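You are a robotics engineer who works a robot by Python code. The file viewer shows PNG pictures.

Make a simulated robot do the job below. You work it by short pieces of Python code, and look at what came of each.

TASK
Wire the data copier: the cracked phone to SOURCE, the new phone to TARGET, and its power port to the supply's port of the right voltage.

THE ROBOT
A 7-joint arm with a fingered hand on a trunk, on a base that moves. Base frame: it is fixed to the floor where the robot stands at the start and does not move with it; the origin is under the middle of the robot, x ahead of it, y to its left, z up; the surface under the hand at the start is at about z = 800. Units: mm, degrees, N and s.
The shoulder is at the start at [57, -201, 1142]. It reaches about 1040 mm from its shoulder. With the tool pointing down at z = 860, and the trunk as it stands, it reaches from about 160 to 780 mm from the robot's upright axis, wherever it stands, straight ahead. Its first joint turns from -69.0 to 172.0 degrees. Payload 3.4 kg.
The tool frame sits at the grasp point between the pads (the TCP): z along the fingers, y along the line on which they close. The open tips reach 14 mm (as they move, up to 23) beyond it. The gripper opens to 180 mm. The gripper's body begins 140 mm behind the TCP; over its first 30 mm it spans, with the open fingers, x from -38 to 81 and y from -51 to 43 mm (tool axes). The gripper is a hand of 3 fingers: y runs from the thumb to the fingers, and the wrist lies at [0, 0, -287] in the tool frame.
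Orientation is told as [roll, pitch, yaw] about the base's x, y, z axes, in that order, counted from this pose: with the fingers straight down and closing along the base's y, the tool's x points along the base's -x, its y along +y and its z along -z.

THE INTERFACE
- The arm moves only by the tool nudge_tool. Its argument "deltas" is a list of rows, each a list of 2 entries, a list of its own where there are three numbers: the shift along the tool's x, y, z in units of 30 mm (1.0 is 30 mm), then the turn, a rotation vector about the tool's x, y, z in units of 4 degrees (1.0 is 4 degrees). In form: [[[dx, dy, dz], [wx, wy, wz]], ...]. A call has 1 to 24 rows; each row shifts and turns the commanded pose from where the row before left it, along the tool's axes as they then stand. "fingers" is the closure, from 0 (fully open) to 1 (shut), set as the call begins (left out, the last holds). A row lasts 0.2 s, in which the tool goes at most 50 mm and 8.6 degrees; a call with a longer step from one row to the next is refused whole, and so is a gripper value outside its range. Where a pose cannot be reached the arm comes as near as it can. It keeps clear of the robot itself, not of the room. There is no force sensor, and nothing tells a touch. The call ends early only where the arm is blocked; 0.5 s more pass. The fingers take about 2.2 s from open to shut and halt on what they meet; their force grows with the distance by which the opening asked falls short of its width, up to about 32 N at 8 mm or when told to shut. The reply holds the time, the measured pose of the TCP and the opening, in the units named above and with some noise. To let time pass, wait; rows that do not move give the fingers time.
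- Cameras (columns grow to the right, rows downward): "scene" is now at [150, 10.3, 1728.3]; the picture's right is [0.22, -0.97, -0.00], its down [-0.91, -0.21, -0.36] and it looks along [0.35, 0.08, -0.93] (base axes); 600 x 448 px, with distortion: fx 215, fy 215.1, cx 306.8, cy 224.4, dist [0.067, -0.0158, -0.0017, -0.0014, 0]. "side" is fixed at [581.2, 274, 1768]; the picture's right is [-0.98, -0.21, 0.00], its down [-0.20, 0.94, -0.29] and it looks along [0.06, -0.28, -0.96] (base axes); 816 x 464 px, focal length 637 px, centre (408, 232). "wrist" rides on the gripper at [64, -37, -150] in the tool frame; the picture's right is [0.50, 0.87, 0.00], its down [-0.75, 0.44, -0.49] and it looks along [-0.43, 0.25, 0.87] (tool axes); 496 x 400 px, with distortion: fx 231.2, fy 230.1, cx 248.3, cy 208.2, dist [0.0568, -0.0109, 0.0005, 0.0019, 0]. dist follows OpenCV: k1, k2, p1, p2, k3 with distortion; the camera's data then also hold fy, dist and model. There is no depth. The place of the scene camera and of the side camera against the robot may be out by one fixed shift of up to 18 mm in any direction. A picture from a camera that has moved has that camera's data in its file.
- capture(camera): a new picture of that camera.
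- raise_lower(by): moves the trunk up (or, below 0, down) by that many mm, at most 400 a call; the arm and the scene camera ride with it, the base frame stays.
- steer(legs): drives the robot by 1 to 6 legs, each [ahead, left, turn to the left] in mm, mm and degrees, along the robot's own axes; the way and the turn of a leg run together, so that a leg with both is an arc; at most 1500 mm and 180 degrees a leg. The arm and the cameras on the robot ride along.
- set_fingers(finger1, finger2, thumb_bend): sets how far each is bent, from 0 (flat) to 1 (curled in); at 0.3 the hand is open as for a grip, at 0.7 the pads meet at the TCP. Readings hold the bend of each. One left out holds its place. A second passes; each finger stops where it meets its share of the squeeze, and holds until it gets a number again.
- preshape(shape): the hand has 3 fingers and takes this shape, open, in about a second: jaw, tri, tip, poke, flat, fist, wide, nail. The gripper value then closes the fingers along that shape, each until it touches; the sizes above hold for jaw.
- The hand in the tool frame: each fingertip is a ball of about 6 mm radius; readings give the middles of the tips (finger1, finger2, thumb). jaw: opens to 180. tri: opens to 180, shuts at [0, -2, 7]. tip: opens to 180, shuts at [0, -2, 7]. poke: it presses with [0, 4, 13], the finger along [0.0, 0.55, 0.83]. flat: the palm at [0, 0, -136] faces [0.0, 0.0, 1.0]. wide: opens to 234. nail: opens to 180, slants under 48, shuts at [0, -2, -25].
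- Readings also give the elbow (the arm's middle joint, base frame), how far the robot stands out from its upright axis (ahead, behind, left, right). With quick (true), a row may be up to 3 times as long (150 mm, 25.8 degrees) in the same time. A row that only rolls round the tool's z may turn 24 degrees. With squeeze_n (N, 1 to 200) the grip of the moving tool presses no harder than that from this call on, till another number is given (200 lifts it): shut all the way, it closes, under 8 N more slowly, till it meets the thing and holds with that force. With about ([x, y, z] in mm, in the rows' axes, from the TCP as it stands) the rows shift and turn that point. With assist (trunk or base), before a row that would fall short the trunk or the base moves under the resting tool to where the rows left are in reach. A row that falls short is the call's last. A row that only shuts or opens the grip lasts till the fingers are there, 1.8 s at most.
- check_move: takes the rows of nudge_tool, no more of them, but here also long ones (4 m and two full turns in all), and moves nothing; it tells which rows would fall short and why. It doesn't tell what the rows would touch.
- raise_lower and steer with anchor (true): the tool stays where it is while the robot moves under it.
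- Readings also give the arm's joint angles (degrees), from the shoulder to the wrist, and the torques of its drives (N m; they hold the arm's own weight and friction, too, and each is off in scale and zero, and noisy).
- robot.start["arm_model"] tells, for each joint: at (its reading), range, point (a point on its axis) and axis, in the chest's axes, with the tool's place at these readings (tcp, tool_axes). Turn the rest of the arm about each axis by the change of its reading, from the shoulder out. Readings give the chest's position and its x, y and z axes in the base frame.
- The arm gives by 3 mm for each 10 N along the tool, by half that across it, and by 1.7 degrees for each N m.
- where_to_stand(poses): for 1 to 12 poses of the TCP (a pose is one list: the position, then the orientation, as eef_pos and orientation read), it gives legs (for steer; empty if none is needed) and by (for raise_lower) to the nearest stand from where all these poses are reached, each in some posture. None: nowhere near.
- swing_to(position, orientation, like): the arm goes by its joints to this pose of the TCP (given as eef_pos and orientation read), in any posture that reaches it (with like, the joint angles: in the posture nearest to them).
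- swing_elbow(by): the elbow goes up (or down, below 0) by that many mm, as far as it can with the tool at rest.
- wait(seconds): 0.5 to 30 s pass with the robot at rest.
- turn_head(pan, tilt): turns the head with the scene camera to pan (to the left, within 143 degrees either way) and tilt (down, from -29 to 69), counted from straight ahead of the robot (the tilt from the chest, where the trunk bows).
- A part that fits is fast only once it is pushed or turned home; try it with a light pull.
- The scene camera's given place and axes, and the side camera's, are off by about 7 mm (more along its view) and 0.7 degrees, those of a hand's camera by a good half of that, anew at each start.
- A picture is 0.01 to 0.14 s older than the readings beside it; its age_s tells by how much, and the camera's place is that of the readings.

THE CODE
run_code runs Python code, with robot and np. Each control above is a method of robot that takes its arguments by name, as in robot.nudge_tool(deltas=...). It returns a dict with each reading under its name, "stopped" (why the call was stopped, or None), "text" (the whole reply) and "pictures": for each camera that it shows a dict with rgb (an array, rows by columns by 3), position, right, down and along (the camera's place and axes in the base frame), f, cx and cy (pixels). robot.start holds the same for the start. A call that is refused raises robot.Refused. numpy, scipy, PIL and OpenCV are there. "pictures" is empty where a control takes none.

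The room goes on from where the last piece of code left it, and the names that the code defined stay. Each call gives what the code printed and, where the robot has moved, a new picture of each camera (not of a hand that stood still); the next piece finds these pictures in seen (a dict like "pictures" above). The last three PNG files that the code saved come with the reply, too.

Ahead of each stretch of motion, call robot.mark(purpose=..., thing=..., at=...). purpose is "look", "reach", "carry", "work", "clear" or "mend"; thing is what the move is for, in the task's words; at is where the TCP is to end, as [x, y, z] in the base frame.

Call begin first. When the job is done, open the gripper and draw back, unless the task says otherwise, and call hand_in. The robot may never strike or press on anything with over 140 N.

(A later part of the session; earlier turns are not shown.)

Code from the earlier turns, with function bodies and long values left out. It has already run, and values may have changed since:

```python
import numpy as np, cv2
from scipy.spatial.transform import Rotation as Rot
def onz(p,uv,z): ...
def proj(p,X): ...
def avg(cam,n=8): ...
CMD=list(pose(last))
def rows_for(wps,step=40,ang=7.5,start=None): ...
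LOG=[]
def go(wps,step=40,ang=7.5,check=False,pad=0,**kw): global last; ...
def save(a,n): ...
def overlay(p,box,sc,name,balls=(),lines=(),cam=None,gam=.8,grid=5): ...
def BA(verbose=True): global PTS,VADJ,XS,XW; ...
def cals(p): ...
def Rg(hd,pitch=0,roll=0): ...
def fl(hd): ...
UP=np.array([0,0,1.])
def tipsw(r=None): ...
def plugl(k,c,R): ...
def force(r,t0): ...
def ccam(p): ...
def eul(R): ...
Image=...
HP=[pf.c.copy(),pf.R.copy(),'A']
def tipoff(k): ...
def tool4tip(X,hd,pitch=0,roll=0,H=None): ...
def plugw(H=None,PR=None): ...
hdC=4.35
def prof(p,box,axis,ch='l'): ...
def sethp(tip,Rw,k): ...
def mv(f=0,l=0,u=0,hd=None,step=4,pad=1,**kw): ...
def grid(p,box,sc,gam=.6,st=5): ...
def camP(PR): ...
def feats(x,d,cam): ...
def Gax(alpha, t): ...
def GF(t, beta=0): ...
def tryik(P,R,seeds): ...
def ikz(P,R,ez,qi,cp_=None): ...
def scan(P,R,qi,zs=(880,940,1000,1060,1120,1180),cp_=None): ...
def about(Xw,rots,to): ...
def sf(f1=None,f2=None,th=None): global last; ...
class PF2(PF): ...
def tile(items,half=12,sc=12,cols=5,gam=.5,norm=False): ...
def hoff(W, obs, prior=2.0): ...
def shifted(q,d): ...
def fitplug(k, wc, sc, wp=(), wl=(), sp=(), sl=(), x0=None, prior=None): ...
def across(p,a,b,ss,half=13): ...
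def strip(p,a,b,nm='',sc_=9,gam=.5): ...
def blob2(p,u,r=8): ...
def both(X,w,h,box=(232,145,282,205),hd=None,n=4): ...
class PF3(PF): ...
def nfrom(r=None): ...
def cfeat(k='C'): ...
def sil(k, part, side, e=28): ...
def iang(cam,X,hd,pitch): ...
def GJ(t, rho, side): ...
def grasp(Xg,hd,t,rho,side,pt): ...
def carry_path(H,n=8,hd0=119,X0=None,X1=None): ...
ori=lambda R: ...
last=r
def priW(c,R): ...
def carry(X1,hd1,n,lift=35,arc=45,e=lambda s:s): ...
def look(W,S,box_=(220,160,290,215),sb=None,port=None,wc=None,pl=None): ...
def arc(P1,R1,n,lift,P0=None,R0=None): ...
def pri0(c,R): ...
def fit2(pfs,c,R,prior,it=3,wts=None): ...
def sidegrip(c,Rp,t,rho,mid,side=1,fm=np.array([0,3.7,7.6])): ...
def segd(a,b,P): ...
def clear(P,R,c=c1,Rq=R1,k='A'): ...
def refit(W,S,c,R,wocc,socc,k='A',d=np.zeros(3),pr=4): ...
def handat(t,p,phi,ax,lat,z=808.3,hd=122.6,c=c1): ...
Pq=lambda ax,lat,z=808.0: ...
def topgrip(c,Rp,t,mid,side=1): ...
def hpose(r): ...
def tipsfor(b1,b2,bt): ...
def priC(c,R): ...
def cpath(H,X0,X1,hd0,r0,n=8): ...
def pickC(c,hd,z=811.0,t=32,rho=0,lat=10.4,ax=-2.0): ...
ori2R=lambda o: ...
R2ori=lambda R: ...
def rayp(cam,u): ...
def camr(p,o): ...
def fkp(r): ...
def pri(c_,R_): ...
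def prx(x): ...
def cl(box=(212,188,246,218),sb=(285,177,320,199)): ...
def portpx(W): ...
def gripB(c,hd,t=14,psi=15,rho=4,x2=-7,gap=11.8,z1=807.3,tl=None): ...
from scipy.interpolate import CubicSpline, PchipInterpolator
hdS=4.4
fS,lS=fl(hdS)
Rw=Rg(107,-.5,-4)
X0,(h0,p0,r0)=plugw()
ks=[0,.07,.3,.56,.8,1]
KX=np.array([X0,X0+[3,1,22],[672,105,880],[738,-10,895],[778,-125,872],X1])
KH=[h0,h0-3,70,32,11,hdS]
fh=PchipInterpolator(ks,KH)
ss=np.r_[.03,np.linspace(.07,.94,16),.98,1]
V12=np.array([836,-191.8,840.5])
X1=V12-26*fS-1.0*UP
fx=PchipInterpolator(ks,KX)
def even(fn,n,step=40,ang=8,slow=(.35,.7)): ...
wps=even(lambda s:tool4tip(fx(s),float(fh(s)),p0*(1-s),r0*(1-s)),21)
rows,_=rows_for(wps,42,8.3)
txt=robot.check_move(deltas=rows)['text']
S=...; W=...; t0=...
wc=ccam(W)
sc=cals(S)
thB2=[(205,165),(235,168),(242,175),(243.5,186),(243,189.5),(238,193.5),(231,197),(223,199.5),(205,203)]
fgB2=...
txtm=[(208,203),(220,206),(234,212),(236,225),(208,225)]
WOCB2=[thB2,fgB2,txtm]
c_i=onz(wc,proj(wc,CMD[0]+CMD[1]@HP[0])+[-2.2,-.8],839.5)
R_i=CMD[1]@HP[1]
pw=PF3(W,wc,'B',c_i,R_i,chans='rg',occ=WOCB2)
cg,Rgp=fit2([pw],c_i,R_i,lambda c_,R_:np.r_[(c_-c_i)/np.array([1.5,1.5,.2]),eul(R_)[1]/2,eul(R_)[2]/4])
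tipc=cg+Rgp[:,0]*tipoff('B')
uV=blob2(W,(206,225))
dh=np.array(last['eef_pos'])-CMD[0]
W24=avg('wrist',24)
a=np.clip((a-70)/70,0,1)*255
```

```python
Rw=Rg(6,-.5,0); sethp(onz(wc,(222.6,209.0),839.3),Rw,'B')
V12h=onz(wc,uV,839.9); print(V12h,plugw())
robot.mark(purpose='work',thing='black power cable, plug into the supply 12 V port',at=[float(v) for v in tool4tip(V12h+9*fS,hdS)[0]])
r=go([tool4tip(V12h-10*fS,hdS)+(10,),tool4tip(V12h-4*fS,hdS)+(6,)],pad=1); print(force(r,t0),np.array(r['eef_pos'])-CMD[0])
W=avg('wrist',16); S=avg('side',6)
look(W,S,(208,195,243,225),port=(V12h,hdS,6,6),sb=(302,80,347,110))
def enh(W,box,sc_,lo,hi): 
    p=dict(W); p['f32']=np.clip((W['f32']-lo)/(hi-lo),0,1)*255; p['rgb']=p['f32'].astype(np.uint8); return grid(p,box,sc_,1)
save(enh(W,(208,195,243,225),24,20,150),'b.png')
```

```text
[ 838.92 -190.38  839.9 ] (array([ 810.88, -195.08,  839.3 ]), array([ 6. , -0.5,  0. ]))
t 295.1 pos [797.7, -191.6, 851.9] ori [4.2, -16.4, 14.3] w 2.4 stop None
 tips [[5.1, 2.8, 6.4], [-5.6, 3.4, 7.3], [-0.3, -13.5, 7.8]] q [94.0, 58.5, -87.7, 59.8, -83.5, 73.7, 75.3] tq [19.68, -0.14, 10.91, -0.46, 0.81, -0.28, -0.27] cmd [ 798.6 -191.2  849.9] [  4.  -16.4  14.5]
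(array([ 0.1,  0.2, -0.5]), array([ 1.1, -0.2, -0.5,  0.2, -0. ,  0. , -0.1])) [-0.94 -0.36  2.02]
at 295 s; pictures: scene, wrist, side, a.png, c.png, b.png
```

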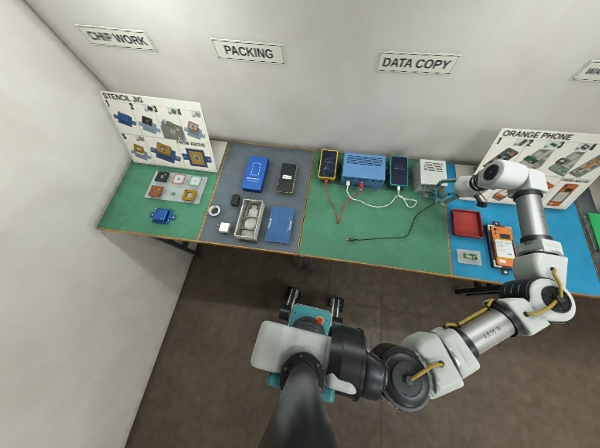

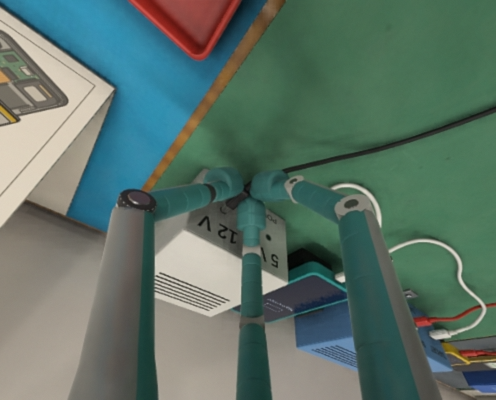

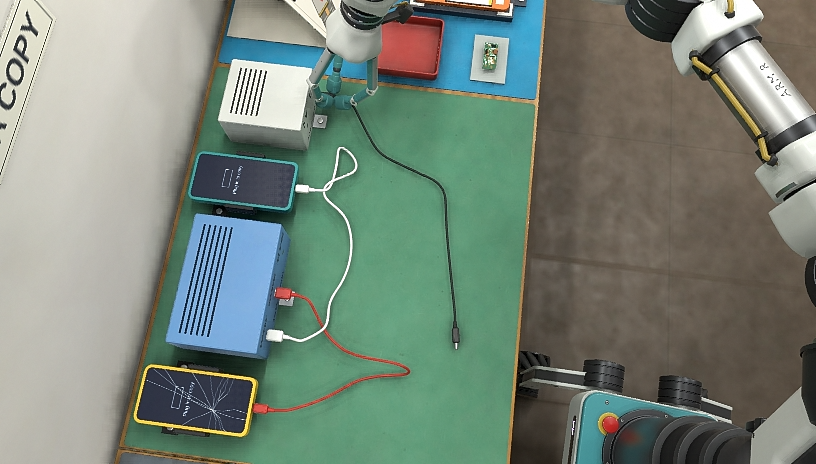

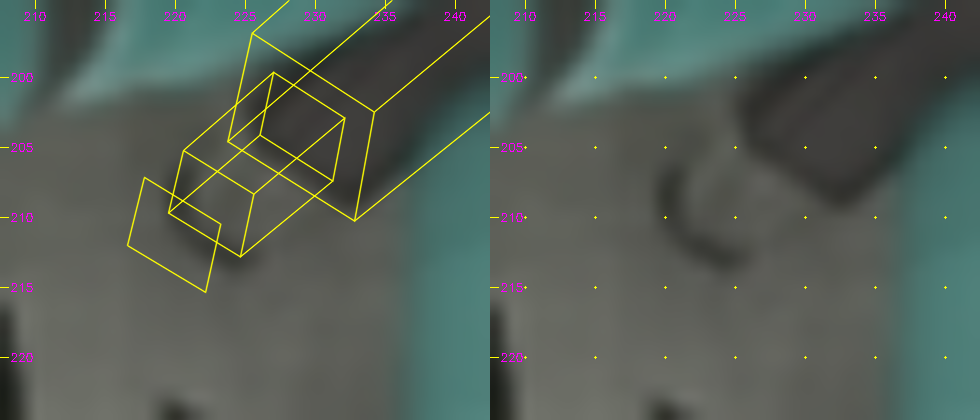

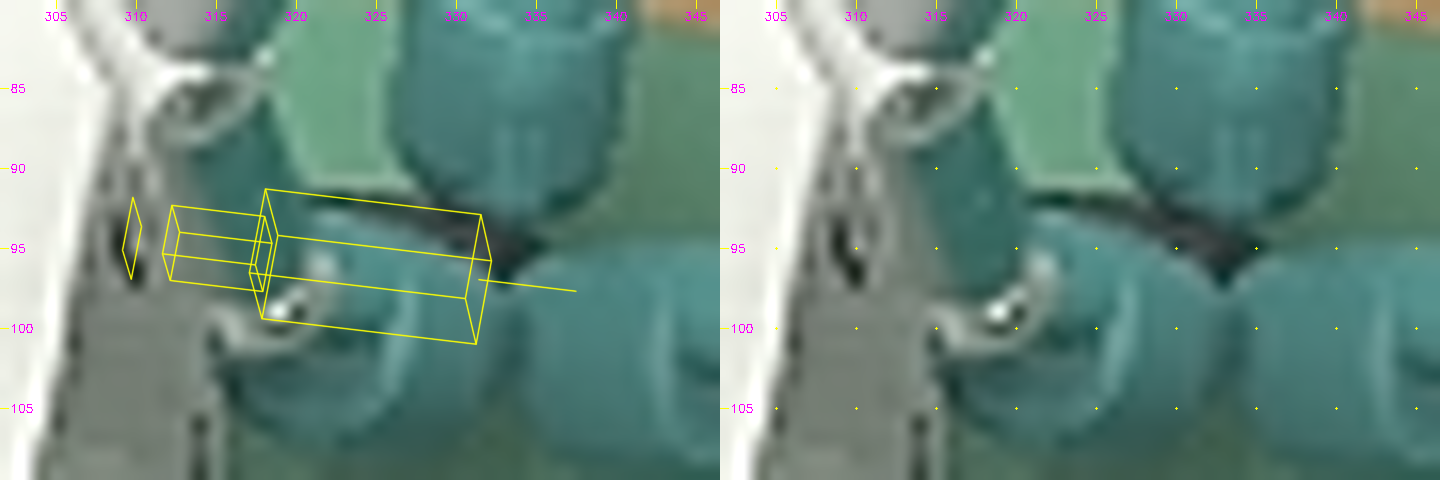

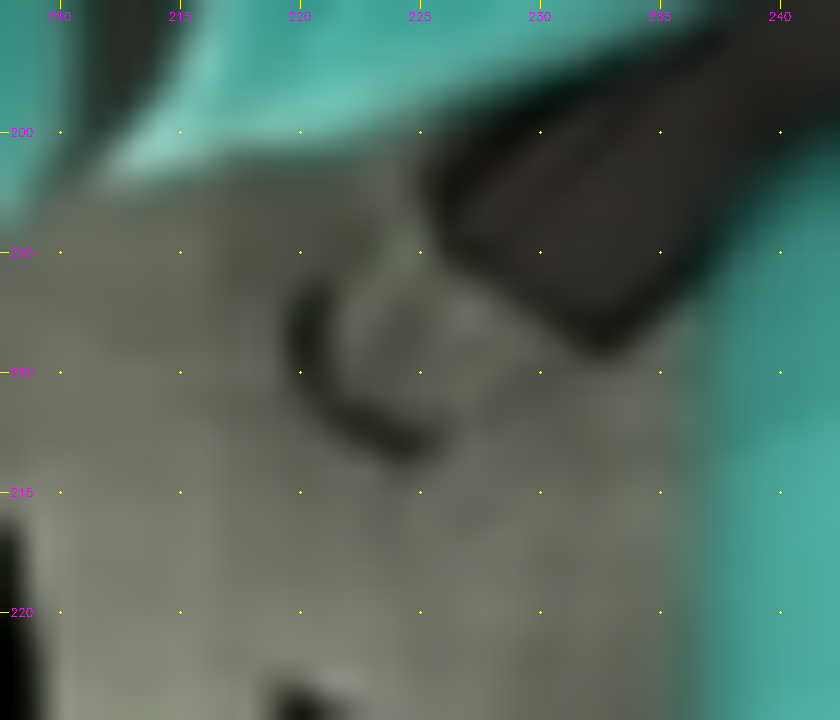

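```python
t0=np.array(last['joint torques'])
r=go([(CMD[0]+1.2*fS-1.1*UP+.6*lS,CMD[1]),(CMD[0]+3.0*fS-1.1*UP+.6*lS,CMD[1]),(CMD[0]+4.6*fS-1.1*UP+.6*lS,CMD[1])],pad=1); print(force(r,t0),np.array(r['eef_pos'])-CMD[0])
W=avg('wrist',16); S=avg('side',6)
save(enh(W,(208,185,253,225),20,20,140),'b.png'); save(grid(S,(302,80,347,110),18,.8),'c.png'); print(blob2(W,(270,237),r=5))
```

```text
t 296.1 pos [801.5, -191.2, 849.6] ori [4.2, -16.3, 14.3] w 2.4 stop None
 tips [[6.0, 2.9, 7.2], [-5.6, 3.4, 7.3], [-0.3, -13.5, 7.8]] q [93.9, 57.7, -87.7, 58.6, -83.5, 73.8, 74.9] tq [21.13, -1.22, 11.8, -0.59, 1.04, -1.05, -0.31] cmd [ 803.2 -190.3  848.8] [  4.  -16.4  14.5]
(array([-2.6, -0.5, -0.8]), array([ 0.2, -0.2, -0.1, -0.2,  0. ,  0. , -0. ])) [-1.68 -0.92  0.82]
[270.24 236.85]
at 296 s; pictures: scene, wrist, side, b.png, c.png
```

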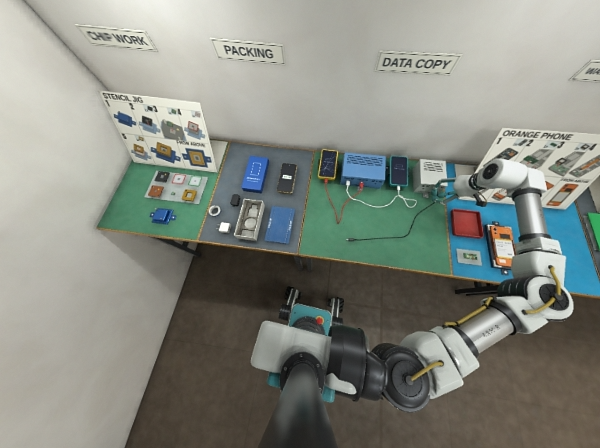

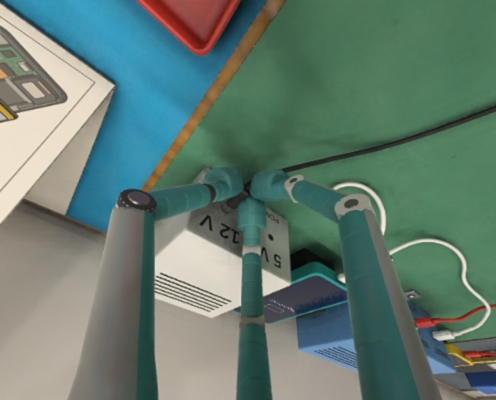

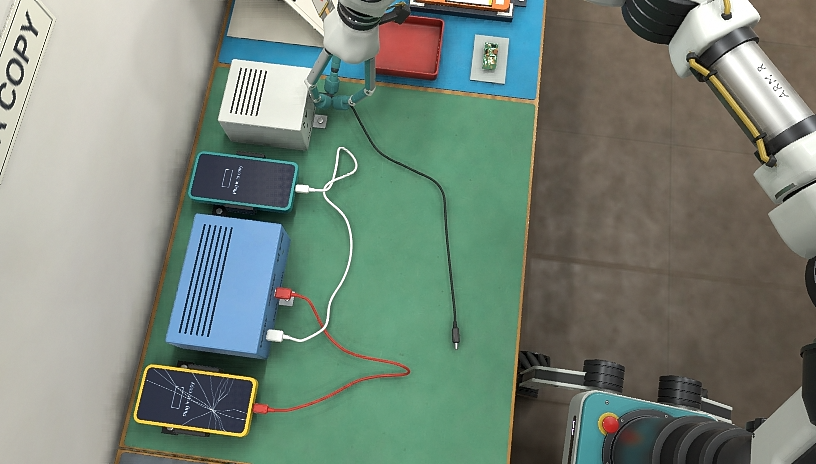

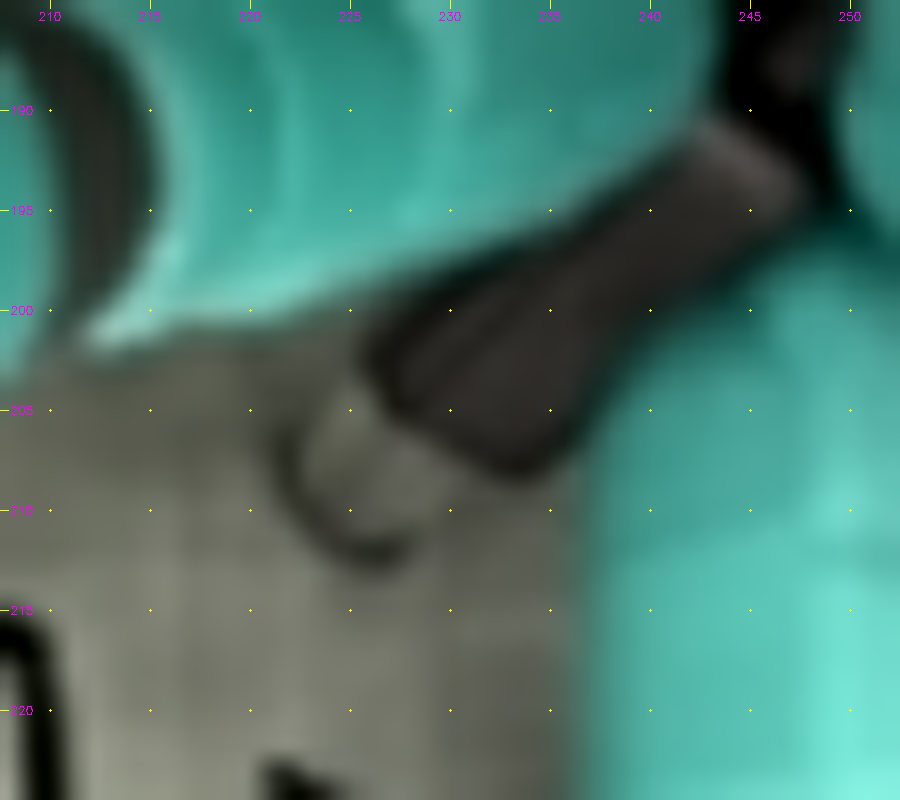

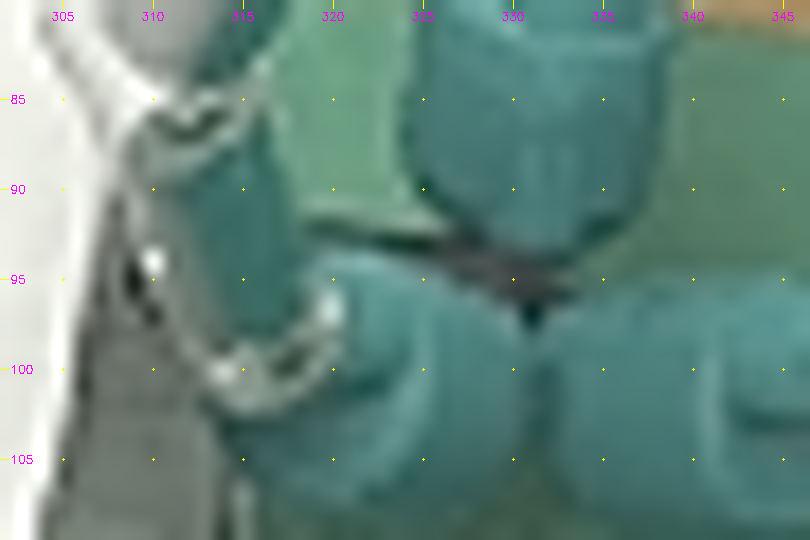

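```python
r=mv(f=7,hd=hdS,step=2.4); print(force(r,t0),np.array(r['eef_pos'])-CMD[0])
W=avg('wrist',12); S=avg('side',6)
save(enh(W,(208,180,258,225),18,20,140),'b.png'); save(grid(S,(302,80,347,110),18,.8),'c.png'); print(blob2(W,(273,234),r=5))
```

```text
t 297.1 pos [803.4, -192.1, 848.5] ori [4.3, -16.1, 14.2] w 2.7 stop None
 tips [[8.2, 3.0, 7.0], [-4.7, 4.5, 8.2], [-0.3, -13.5, 7.8]] q [93.9, 56.7, -87.7, 56.9, -83.4, 74.2, 74.4] tq [22.74, -3.83, 13.14, -0.45, 1.26, -2.76, -0.37] cmd [ 810.2 -189.7  848.8] [  4.  -16.4  14.5]
(array([-9. , -1.7, -0. ]), array([ 0.5, -0.4, -0.1, -0.1, -0. ,  0. , -0.1])) [-6.75 -2.35 -0.28]
[273.39 236.11]
at 297 s; pictures: scene, wrist, side, b.png, c.png
```

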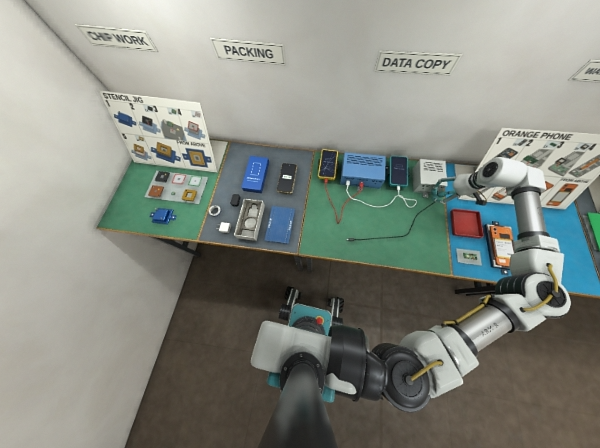

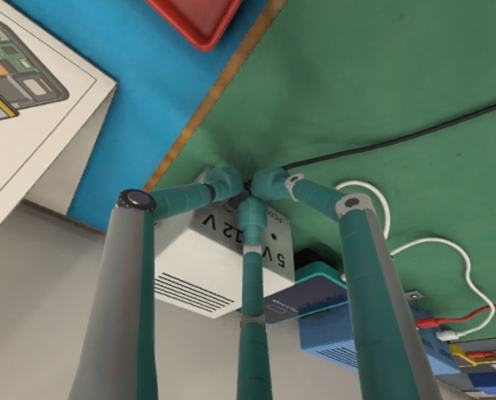

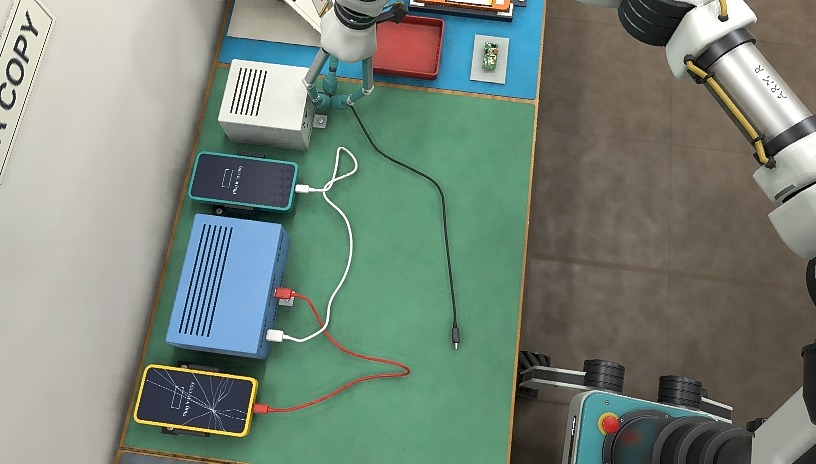

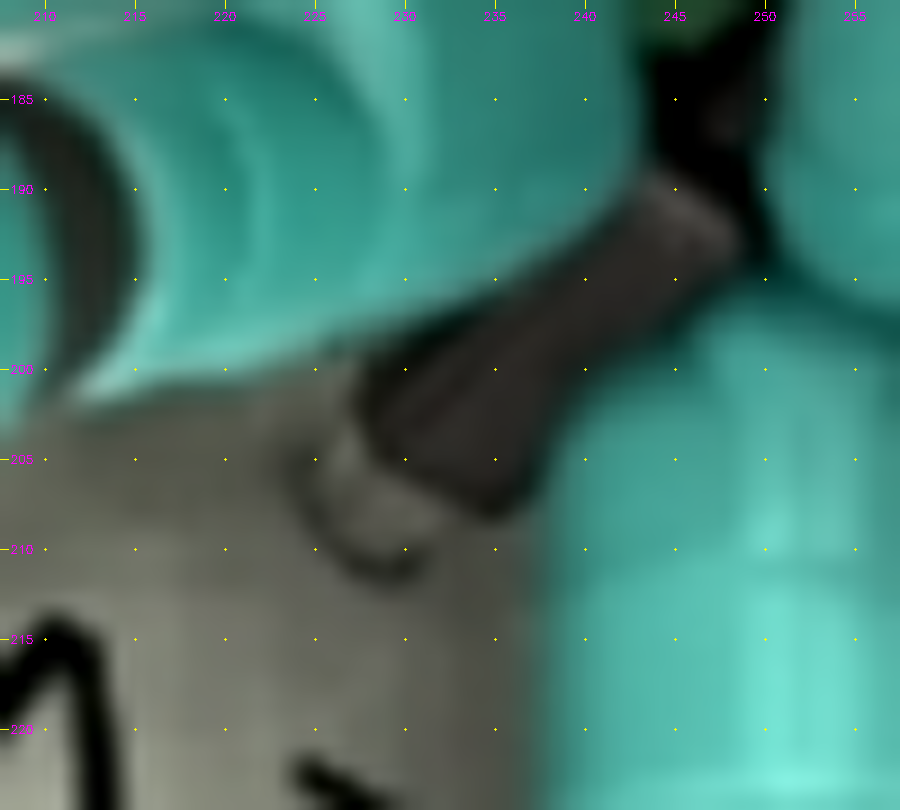

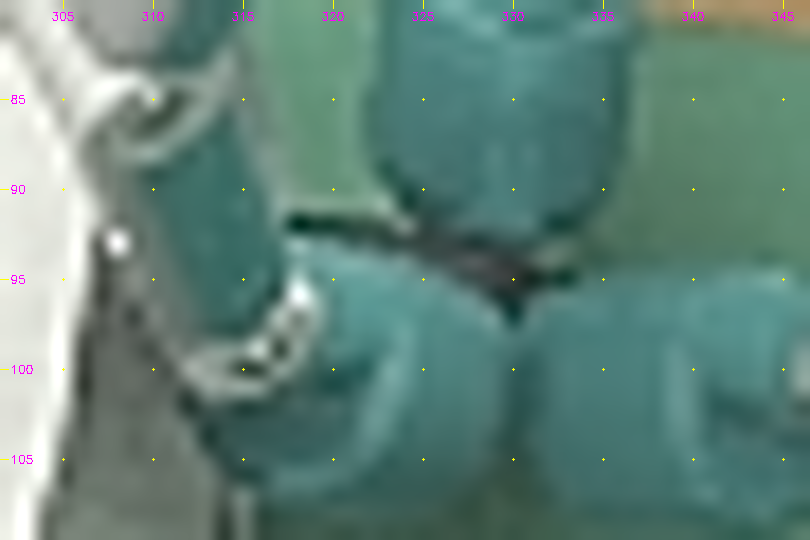

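```python
r=mv(f=7,l=2.0,u=1.0,hd=hdS,step=2.5); print(force(r,t0),np.array(r['eef_pos'])-CMD[0])
W=avg('wrist',12); S=avg('side',6)
save(enh(W,(208,175,263,225),17,20,140),'b.png'); save(grid(S,(298,80,343,110),18,.8),'c.png'); print(blob2(W,(275,234),r=5))
```

```text
t 298.5 pos [810.9, -188.6, 851.0] ori [4.0, -16.1, 14.4] w 5.8 stop None
 tips [[8.9, 4.3, 8.2], [-2.6, 3.7, 7.3], [-0.3, -15.4, 8.0]] q [93.9, 55.5, -87.6, 55.4, -83.4, 74.2, 73.6] tq [24.02, -3.01, 14.21, -0.93, 0.96, -4.18, -0.11] cmd [ 817.  -187.2  849.8] [  4.  -16.4  14.5]
(array([-13.9,  -0.3,  -0.5]), array([ 0.1,  0.5, -0.1,  0.3, -0. , -0. ,  0.2])) [-6.08 -1.38  1.22]
[276.09 231.36]
at 298 s; pictures: scene, wrist, side, b.png, c.png
```

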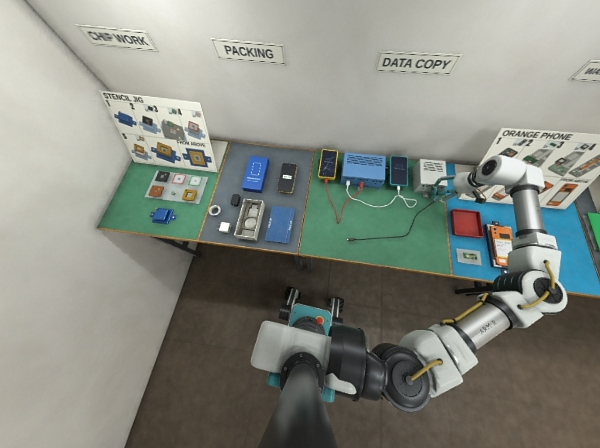

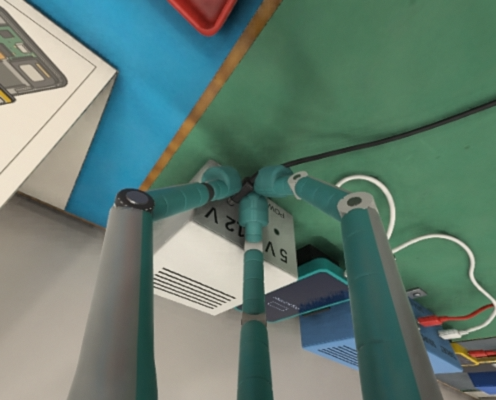

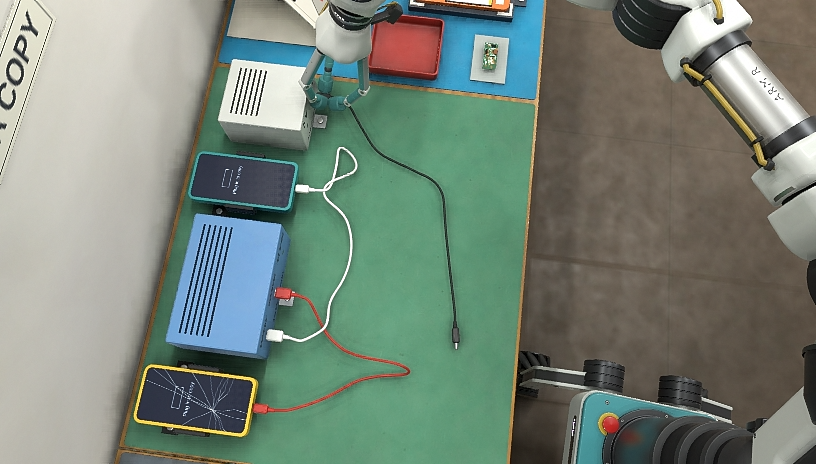

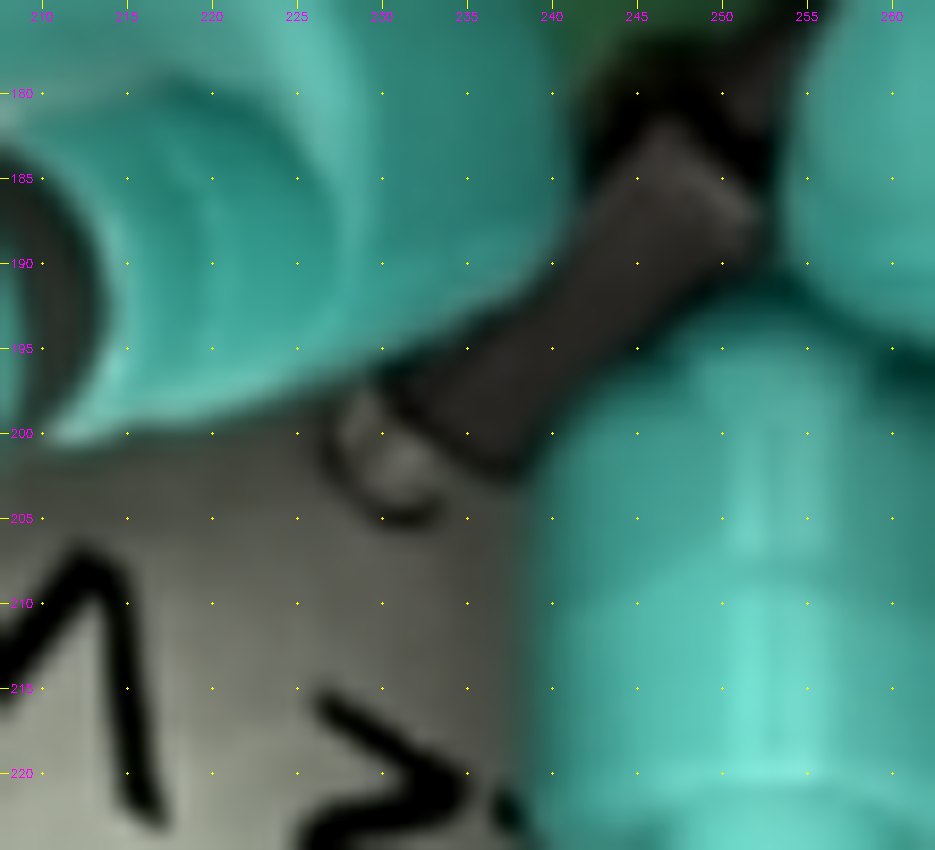

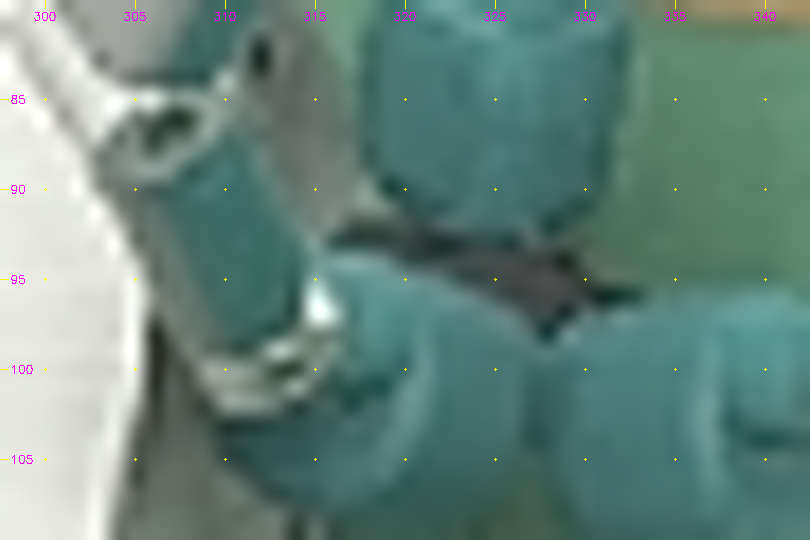

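```python
W=avg('wrist',20); S=avg('side',10); wc=ccam(W); sc=cals(S)
dh=np.array([-6.3,-1.2,1.2]); wcs=shifted(wc,dh)
H=onz(wcs,(230,201.8),840.6); print(H)
L=[]
for dep in (2.7,):
    c_=H+(dep-tipoff('B'))*fS; L+=plugl('B',c_,Rg(hdS,0,0))
p=dict(W); p['f32']=np.clip((W['f32']-15)/(110-15),0,1)*255; p['rgb']=p['f32'].astype(np.uint8)
overlay(p,(220,168,265,212),20,'a.png',[],L,cam=wcs,gam=.8); save(np.hstack([np.array(Image.open('a.png')),grid(p,(220,168,265,212),20,.8)]),'a.png')
scb=shifted(sc,H-onz(sc,(313,94.5),840.6))
overlay(S,(305,82,345,106),22,'c.png',[],L,cam=scb,gam=.7); save(np.hstack([np.array(Image.open('c.png')),grid(S,(305,82,345,106),22,.7)]),'c.png')
```

```text
[ 835.75 -189.22  840.6 ]
at 298 s; pictures: a.png, c.png
```

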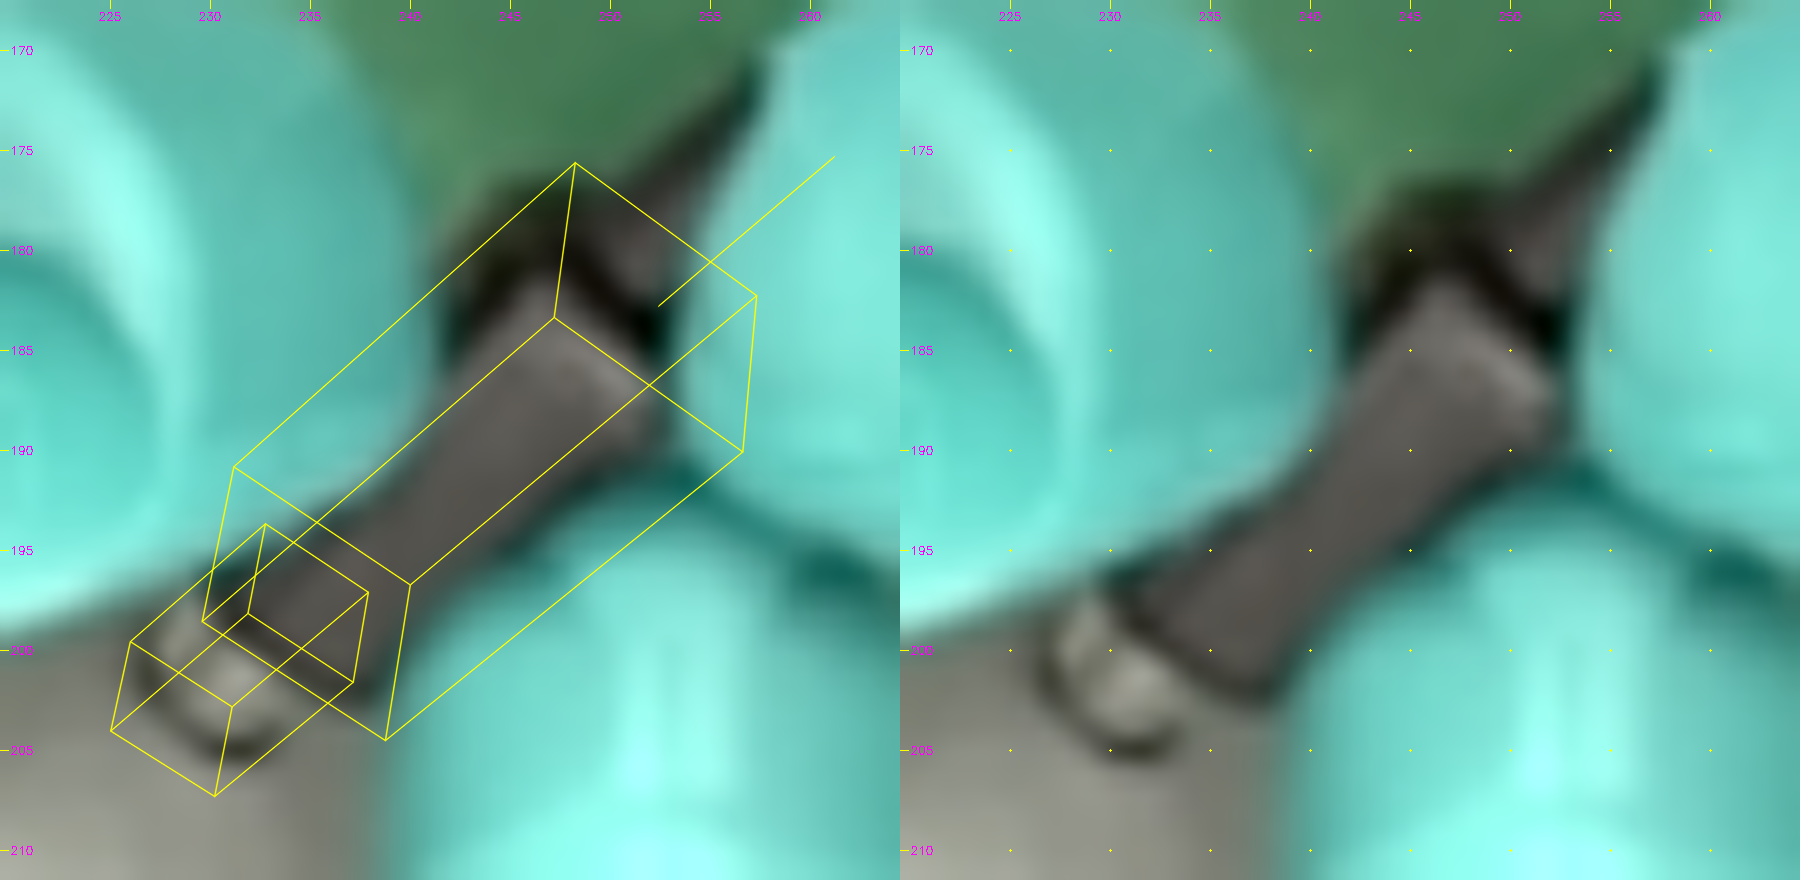

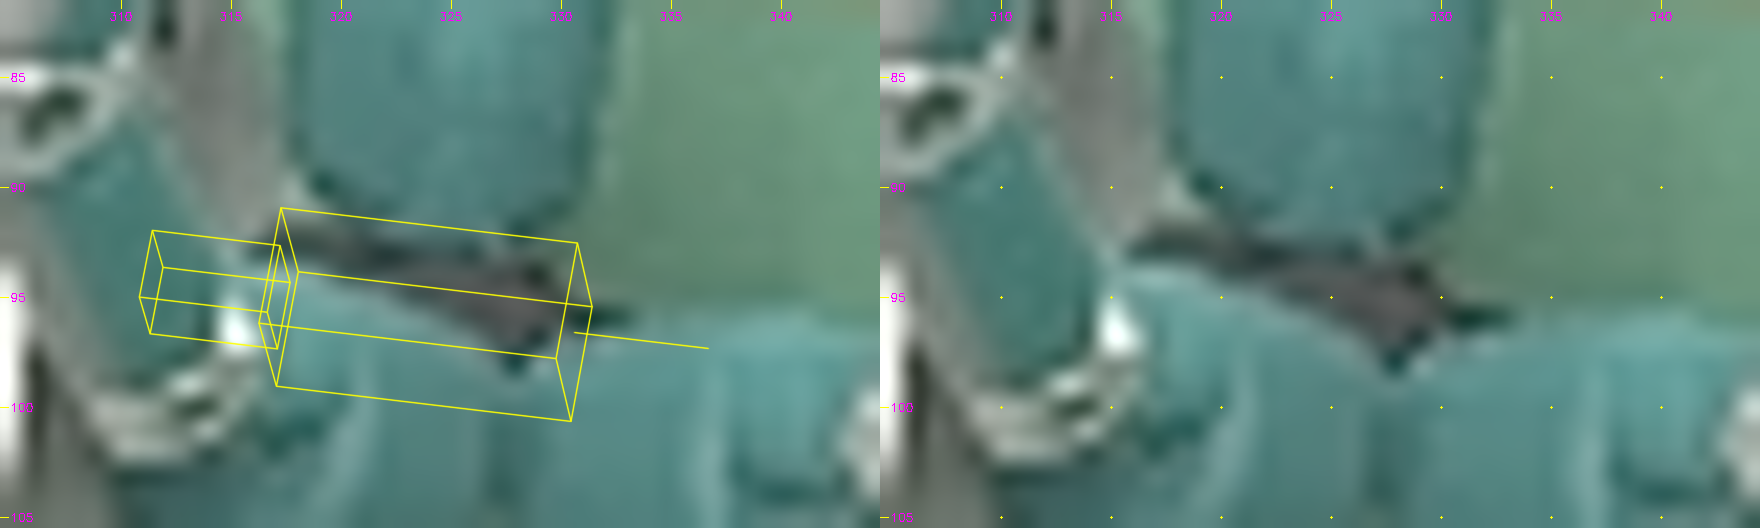

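```python
r=mv(f=0.5,l=2.3,u=2.0,hd=hdS,step=1.7); print(force(r,t0),np.array(r['eef_pos'])-CMD[0])
W=avg('wrist',16); S=avg('side',8)
def shw(dep,uH,box=(220,163,270,212)):
    wcs=shifted(ccam(W),np.array(last['eef_pos'])-CMD[0]); H=onz(wcs,uH,840.6); sc=cals(S)
    L=plugl('B',H+(dep-tipoff('B'))*fS,Rg(hdS,0,0))
    p=dict(W); p['f32']=np.clip((W['f32']-15)/(110-15),0,1)*255; p['rgb']=p['f32'].astype(np.uint8)
    overlay(p,box,18,'a.png',[],L,cam=wcs,gam=.8); save(np.hstack([np.array(Image.open('a.png')),grid(p,box,18,.8)]),'a.png')
    scb=shifted(sc,H-onz(sc,(313,94.5),840.6))
    overlay(S,(305,82,345,106),22,'c.png',[],L,cam=scb,gam=.7); save(np.hstack([np.array(Image.open('c.png')),grid(S,(305,82,345,106),22,.7)]),'c.png')
u5=blob2(W,(275,230),r=5); print(u5); shw(3,np.array((230,201.8))+(u5-[276.09,231.36])*1.05)
```

```text
t 299.7 pos [810.8, -189.3, 850.2] ori [3.9, -16.1, 14.3] w 5.8 stop None
 tips [[7.2, 5.5, 9.0], [-2.0, 4.9, 7.0], [-0.3, -14.1, 8.1]] q [94.0, 55.6, -87.6, 55.8, -83.7, 74.2, 74.2] tq [25.32, -5.75, 15.42, 1.07, 2.28, -3.85, -0.12] cmd [ 817.3 -184.9  851.8] [  4.  -16.4  14.5]
(array([-12.2,  -4.5,  -2.8]), array([ 0.3,  0.3, -0.1,  0.3, -0. , -0. ,  0.1])) [-6.5  -4.42 -1.58]
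[277.   231.17]
at 300 s; pictures: scene, wrist, side, a.png, c.png
```

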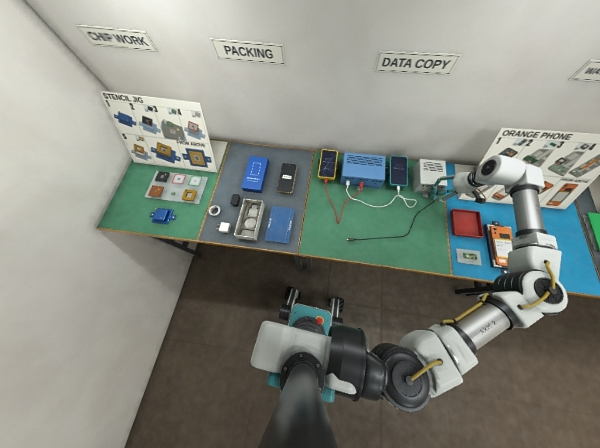

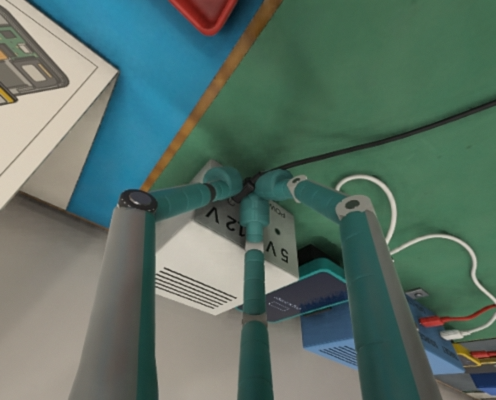

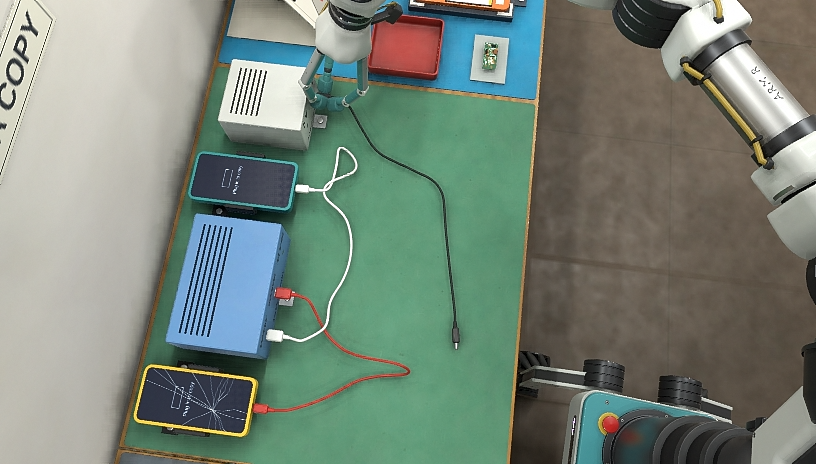

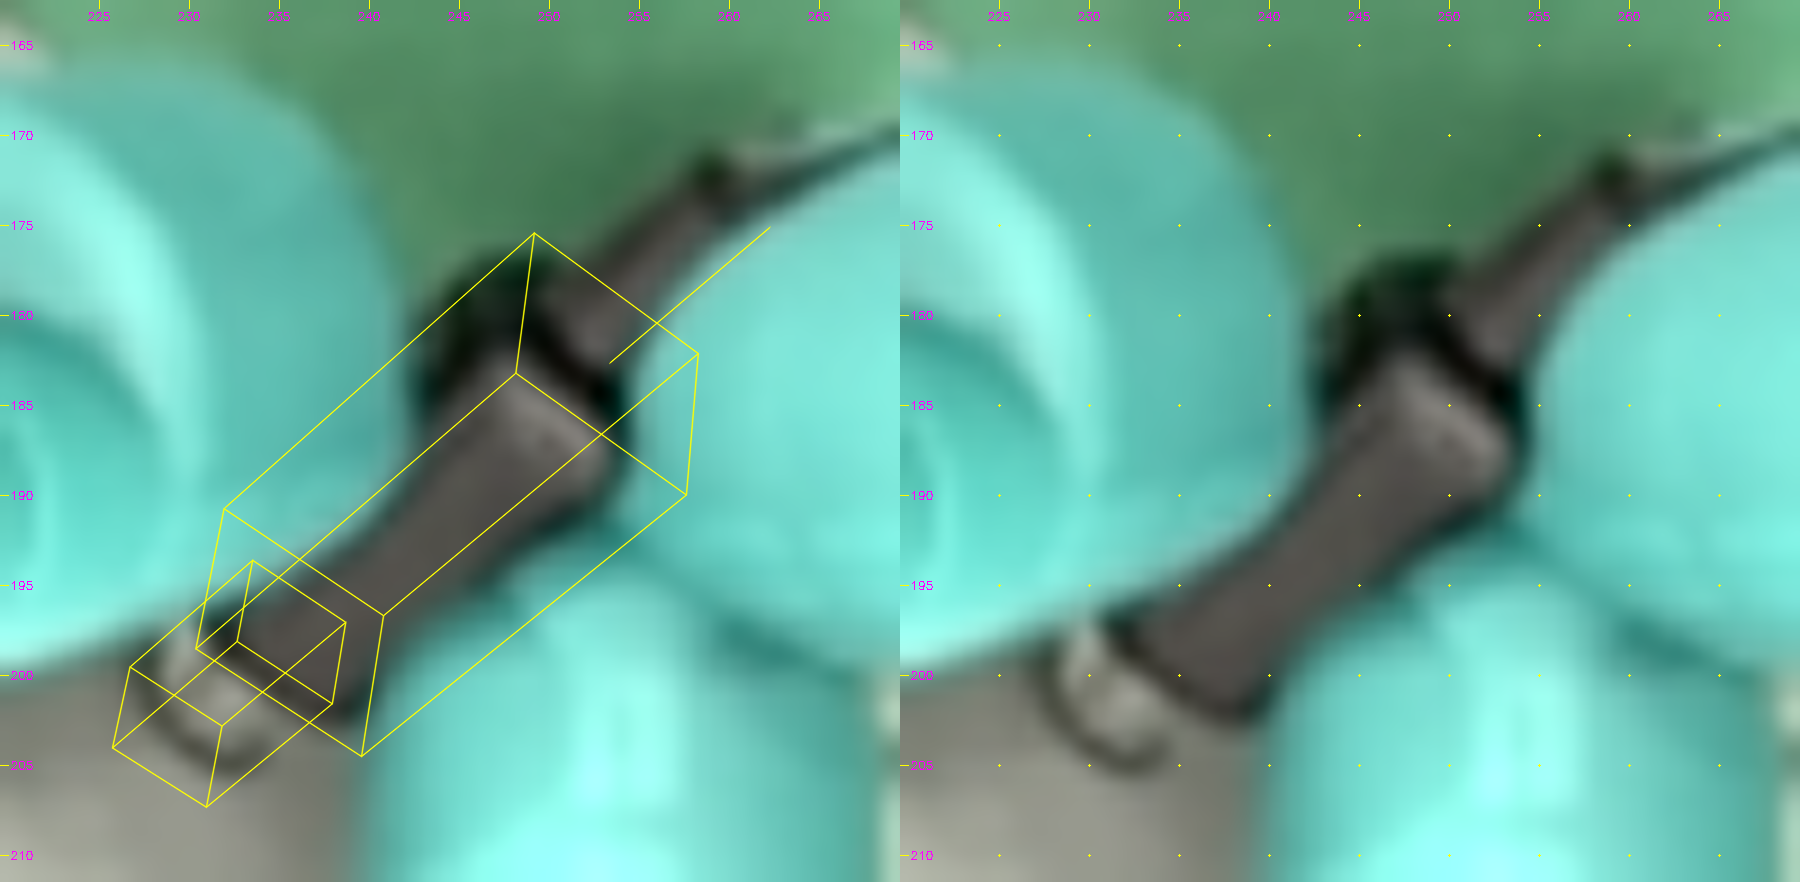

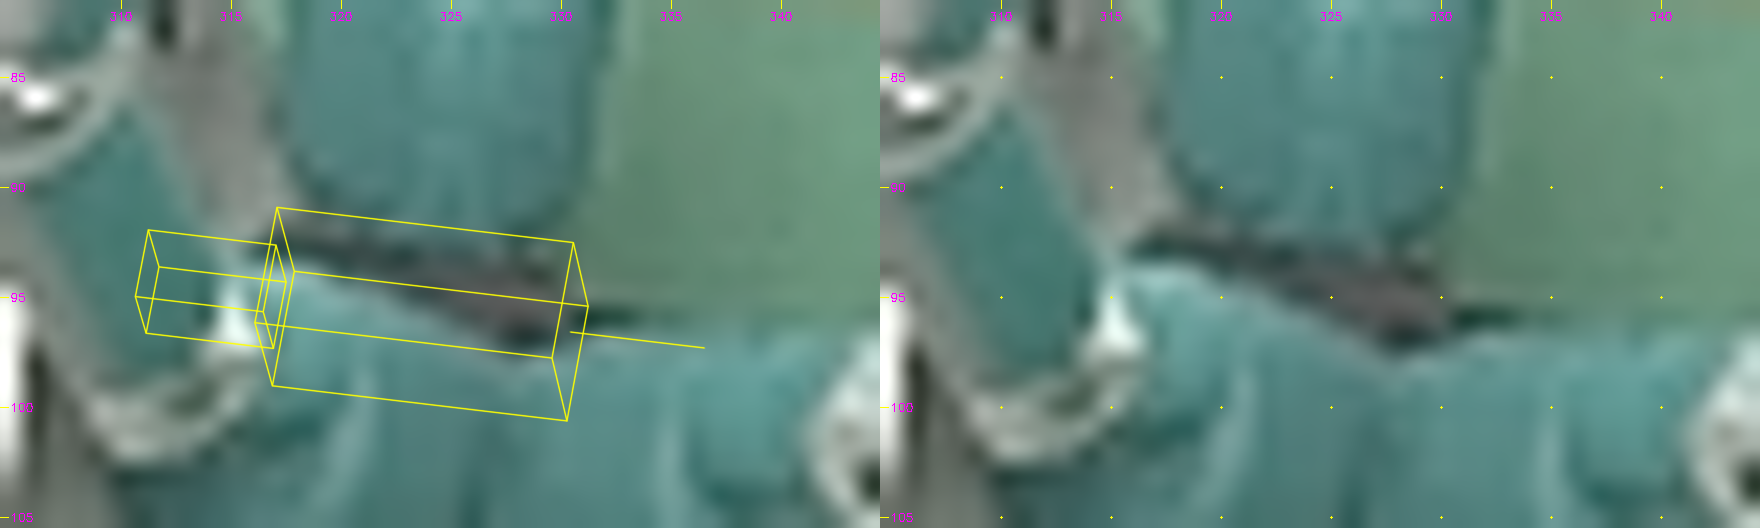

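```python
idx=[i for i,r_ in enumerate(LOG) if 170<r_['eef_pos'][1]<230 and r_['eef_pos'][0]>730 and 830<r_['eef_pos'][2]<880]
tb=None; Lp=np.array(PTS['L']); RCp=Rg(hdC,0,0)
for i in idx[-16:]:
    r_=LOG[i]
    if tb is None: tb=np.array(r_['joint torques'])
    print(i,r_['clock'],r_['eef_pos'],r_['orientation'],force(r_,tb)[0],r_['bend'],((tipsw(r_)-Lp)@RCp).round(1).tolist())
RS=Rg(hdS,0,0); H=np.array([835.75,-189.2,840.6]); print(((tipsw()-H)@RS).round(1))
```

```text
118 214.4 [753.7, 198.5, 848.6] [9.8, -41.1, -1.0] [0. 0. 0.] [0.68, 0.68, 0.66] [[-51.1, 10.1, -3.6], [-39.1, 12.9, 6.9], [-43.4, -11.4, -1.8]]
119 216.0 [768.6, 196.8, 853.3] [28.8, -39.6, -25.9] [ 3.6  0.9 -3.3] [0.66, 0.69, 0.67] [[-35.4, 14.7, 1.4], [-24.5, 3.1, 12.8], [-32.2, -10.6, 1.0]]
120 217.0 [774.1, 193.6, 851.0] [36.4, -35.8, -32.6] [ 5.3  2.3 -4.7] [0.66, 0.69, 0.67] [[-29.7, 12.3, 0.7], [-19.3, -1.0, 10.6], [-27.3, -12.9, -2.8]]
121 218.1 [778.9, 194.2, 853.1] [36.5, -35.8, -32.6] [ 1.9  1.3 -3.6] [0.66, 0.69, 0.67] [[-25.8, 12.0, 1.4], [-14.4, -0.7, 12.7], [-23.0, -11.7, 0.4]]
122 219.0 [780.3, 194.2, 852.4] [36.3, -35.8, -32.6] [-1.5  0.1 -4. ] [0.66, 0.69, 0.67] [[-24.7, 12.3, 0.6], [-13.0, -0.8, 12.0], [-21.7, -11.9, -0.2]]
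123 220.1 [780.8, 194.9, 855.0] [36.6, -30.9, -38.7] [-1.7 -0.6 -3.5] [0.66, 0.69, 0.67] [[-24.1, 13.4, 3.2], [-12.5, -1.3, 14.0], [-22.2, -11.1, 0.4]]
124 221.6 [789.1, 197.5, 856.2] [37.2, -30.2, -40.0] [ 0.9  1.2 -3.4] [0.67, 0.71, 0.65] [[-15.4, 13.6, 3.5], [-6.3, 0.1, 12.2], [-14.5, -12.1, 0.2]]
125 222.7 [788.0, 196.8, 854.3] [37.2, -30.2, -40.0] [ 1.3  0.9 -6. ] [0.65, 0.7, 0.6] [[-18.4, 17.1, 0.3], [-7.2, 1.4, 12.3], [-19.6, -20.7, -8.0]]
126 224.0 [765.3, 194.6, 855.7] [37.3, -30.3, -40.1] [ 5.9  2.  -5.4] [0.64, 0.67, 0.6] [[-39.9, 19.1, 4.7], [-23.5, 1.2, 17.1], [-42.8, -21.0, -5.5]]
127 224.6 [766.2, 193.5, 853.0] [37.3, -30.1, -40.0] [ 4.9  1.3 -4.4] [0.64, 0.67, 0.6] [[-39.1, 18.2, 2.9], [-22.6, 0.1, 14.4], [-42.0, -22.1, -8.2]]
128 226.2 [765.4, 192.1, 852.2] [37.3, -30.3, -40.2] [ 5.3  1.2 -5. ] [0.69, 0.65, 0.69] [[-35.8, 7.5, 5.0], [-21.3, -3.6, 19.0], [-36.5, -9.6, 0.6]]
129 228.2 [769.8, 194.3, 851.5] [36.9, -29.9, -39.8] [-7.5 -1.9 -3.7] [0.69, 0.65, 0.7] [[-31.9, 9.2, 2.8], [-16.6, -1.7, 18.1], [-31.0, -6.3, -0.4]]
130 229.2 [772.3, 192.8, 852.0] [36.7, -29.8, -39.6] [-10.2  -2.7  -4.4] [0.68, 0.65, 0.7] [[-29.6, 7.6, 3.3], [-14.2, -3.3, 18.5], [-29.0, -7.0, 1.1]]
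131 230.4 [776.3, 195.4, 851.9] [36.8, -29.7, -39.7] [-13.3   0.5  -4.7] [0.69, 0.65, 0.67] [[-27.1, 8.2, 2.7], [-10.0, -1.1, 18.4], [-26.2, -7.7, -0.5]]
132 231.5 [771.5, 194.3, 852.6] [37.3, -30.2, -39.9] [ 5.   1.6 -6.1] [0.69, 0.65, 0.68] [[-30.8, 8.6, 3.3], [-15.0, -1.8, 19.3], [-30.5, -7.8, 0.7]]
133 232.6 [771.3, 194.4, 852.7] [37.3, -30.1, -40.1] [ 5.7  1.5 -5.1] [0.66, 0.66, 0.62] [[-33.2, 14.5, 4.0], [-17.1, -1.2, 16.5], [-35.3, -19.0, -8.2]]
[[-30.4   7.   -0.7]
 [-22.1   7.7   3.8]
 [-19.8 -11.    1. ]]
at 300 s; pictures: none, as the robot has not moved
```

```python
r=mv(f=-8,l=-2.6,u=-2.0,hd=hdS,step=5,pad=1); print(force(r,t0),np.array(r['eef_pos'])-CMD[0],((tipsw()-H)@RS).round(1))
W=avg('wrist',8); S=avg('side',4)
u5=blob2(W,(274,233),r=5); print(u5); shw(3,np.array((230,201.8))+(u5-[276.09,231.36])*1.05)
```

```text
t 300.5 pos [807.6, -188.6, 850.0] ori [4.1, -16.6, 14.3] w 4.8 stop None
 tips [[5.0, 5.3, 7.7], [-5.0, 5.5, 6.9], [0.2, -13.0, 8.2]] q [93.9, 56.6, -87.4, 57.4, -83.7, 73.7, 74.6] tq [21.13, -1.23, 12.24, 0.91, 1.68, -0.72, -0.13] cmd [ 809.5 -188.1  849.8] [  4.  -16.4  14.5]
(array([-1. , -2.4, -2.1]), array([-0.2,  0.8, -0.1,  0.4,  0. , -0. ,  0.1])) [-1.93 -0.51  0.22] [[-31.7   8.    1. ]
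 [-22.5   9.8   4.6]
 [-23.5  -9.    0.6]]
[275.1  231.87]
at 300 s; pictures: scene, wrist, side, a.png, c.png
```

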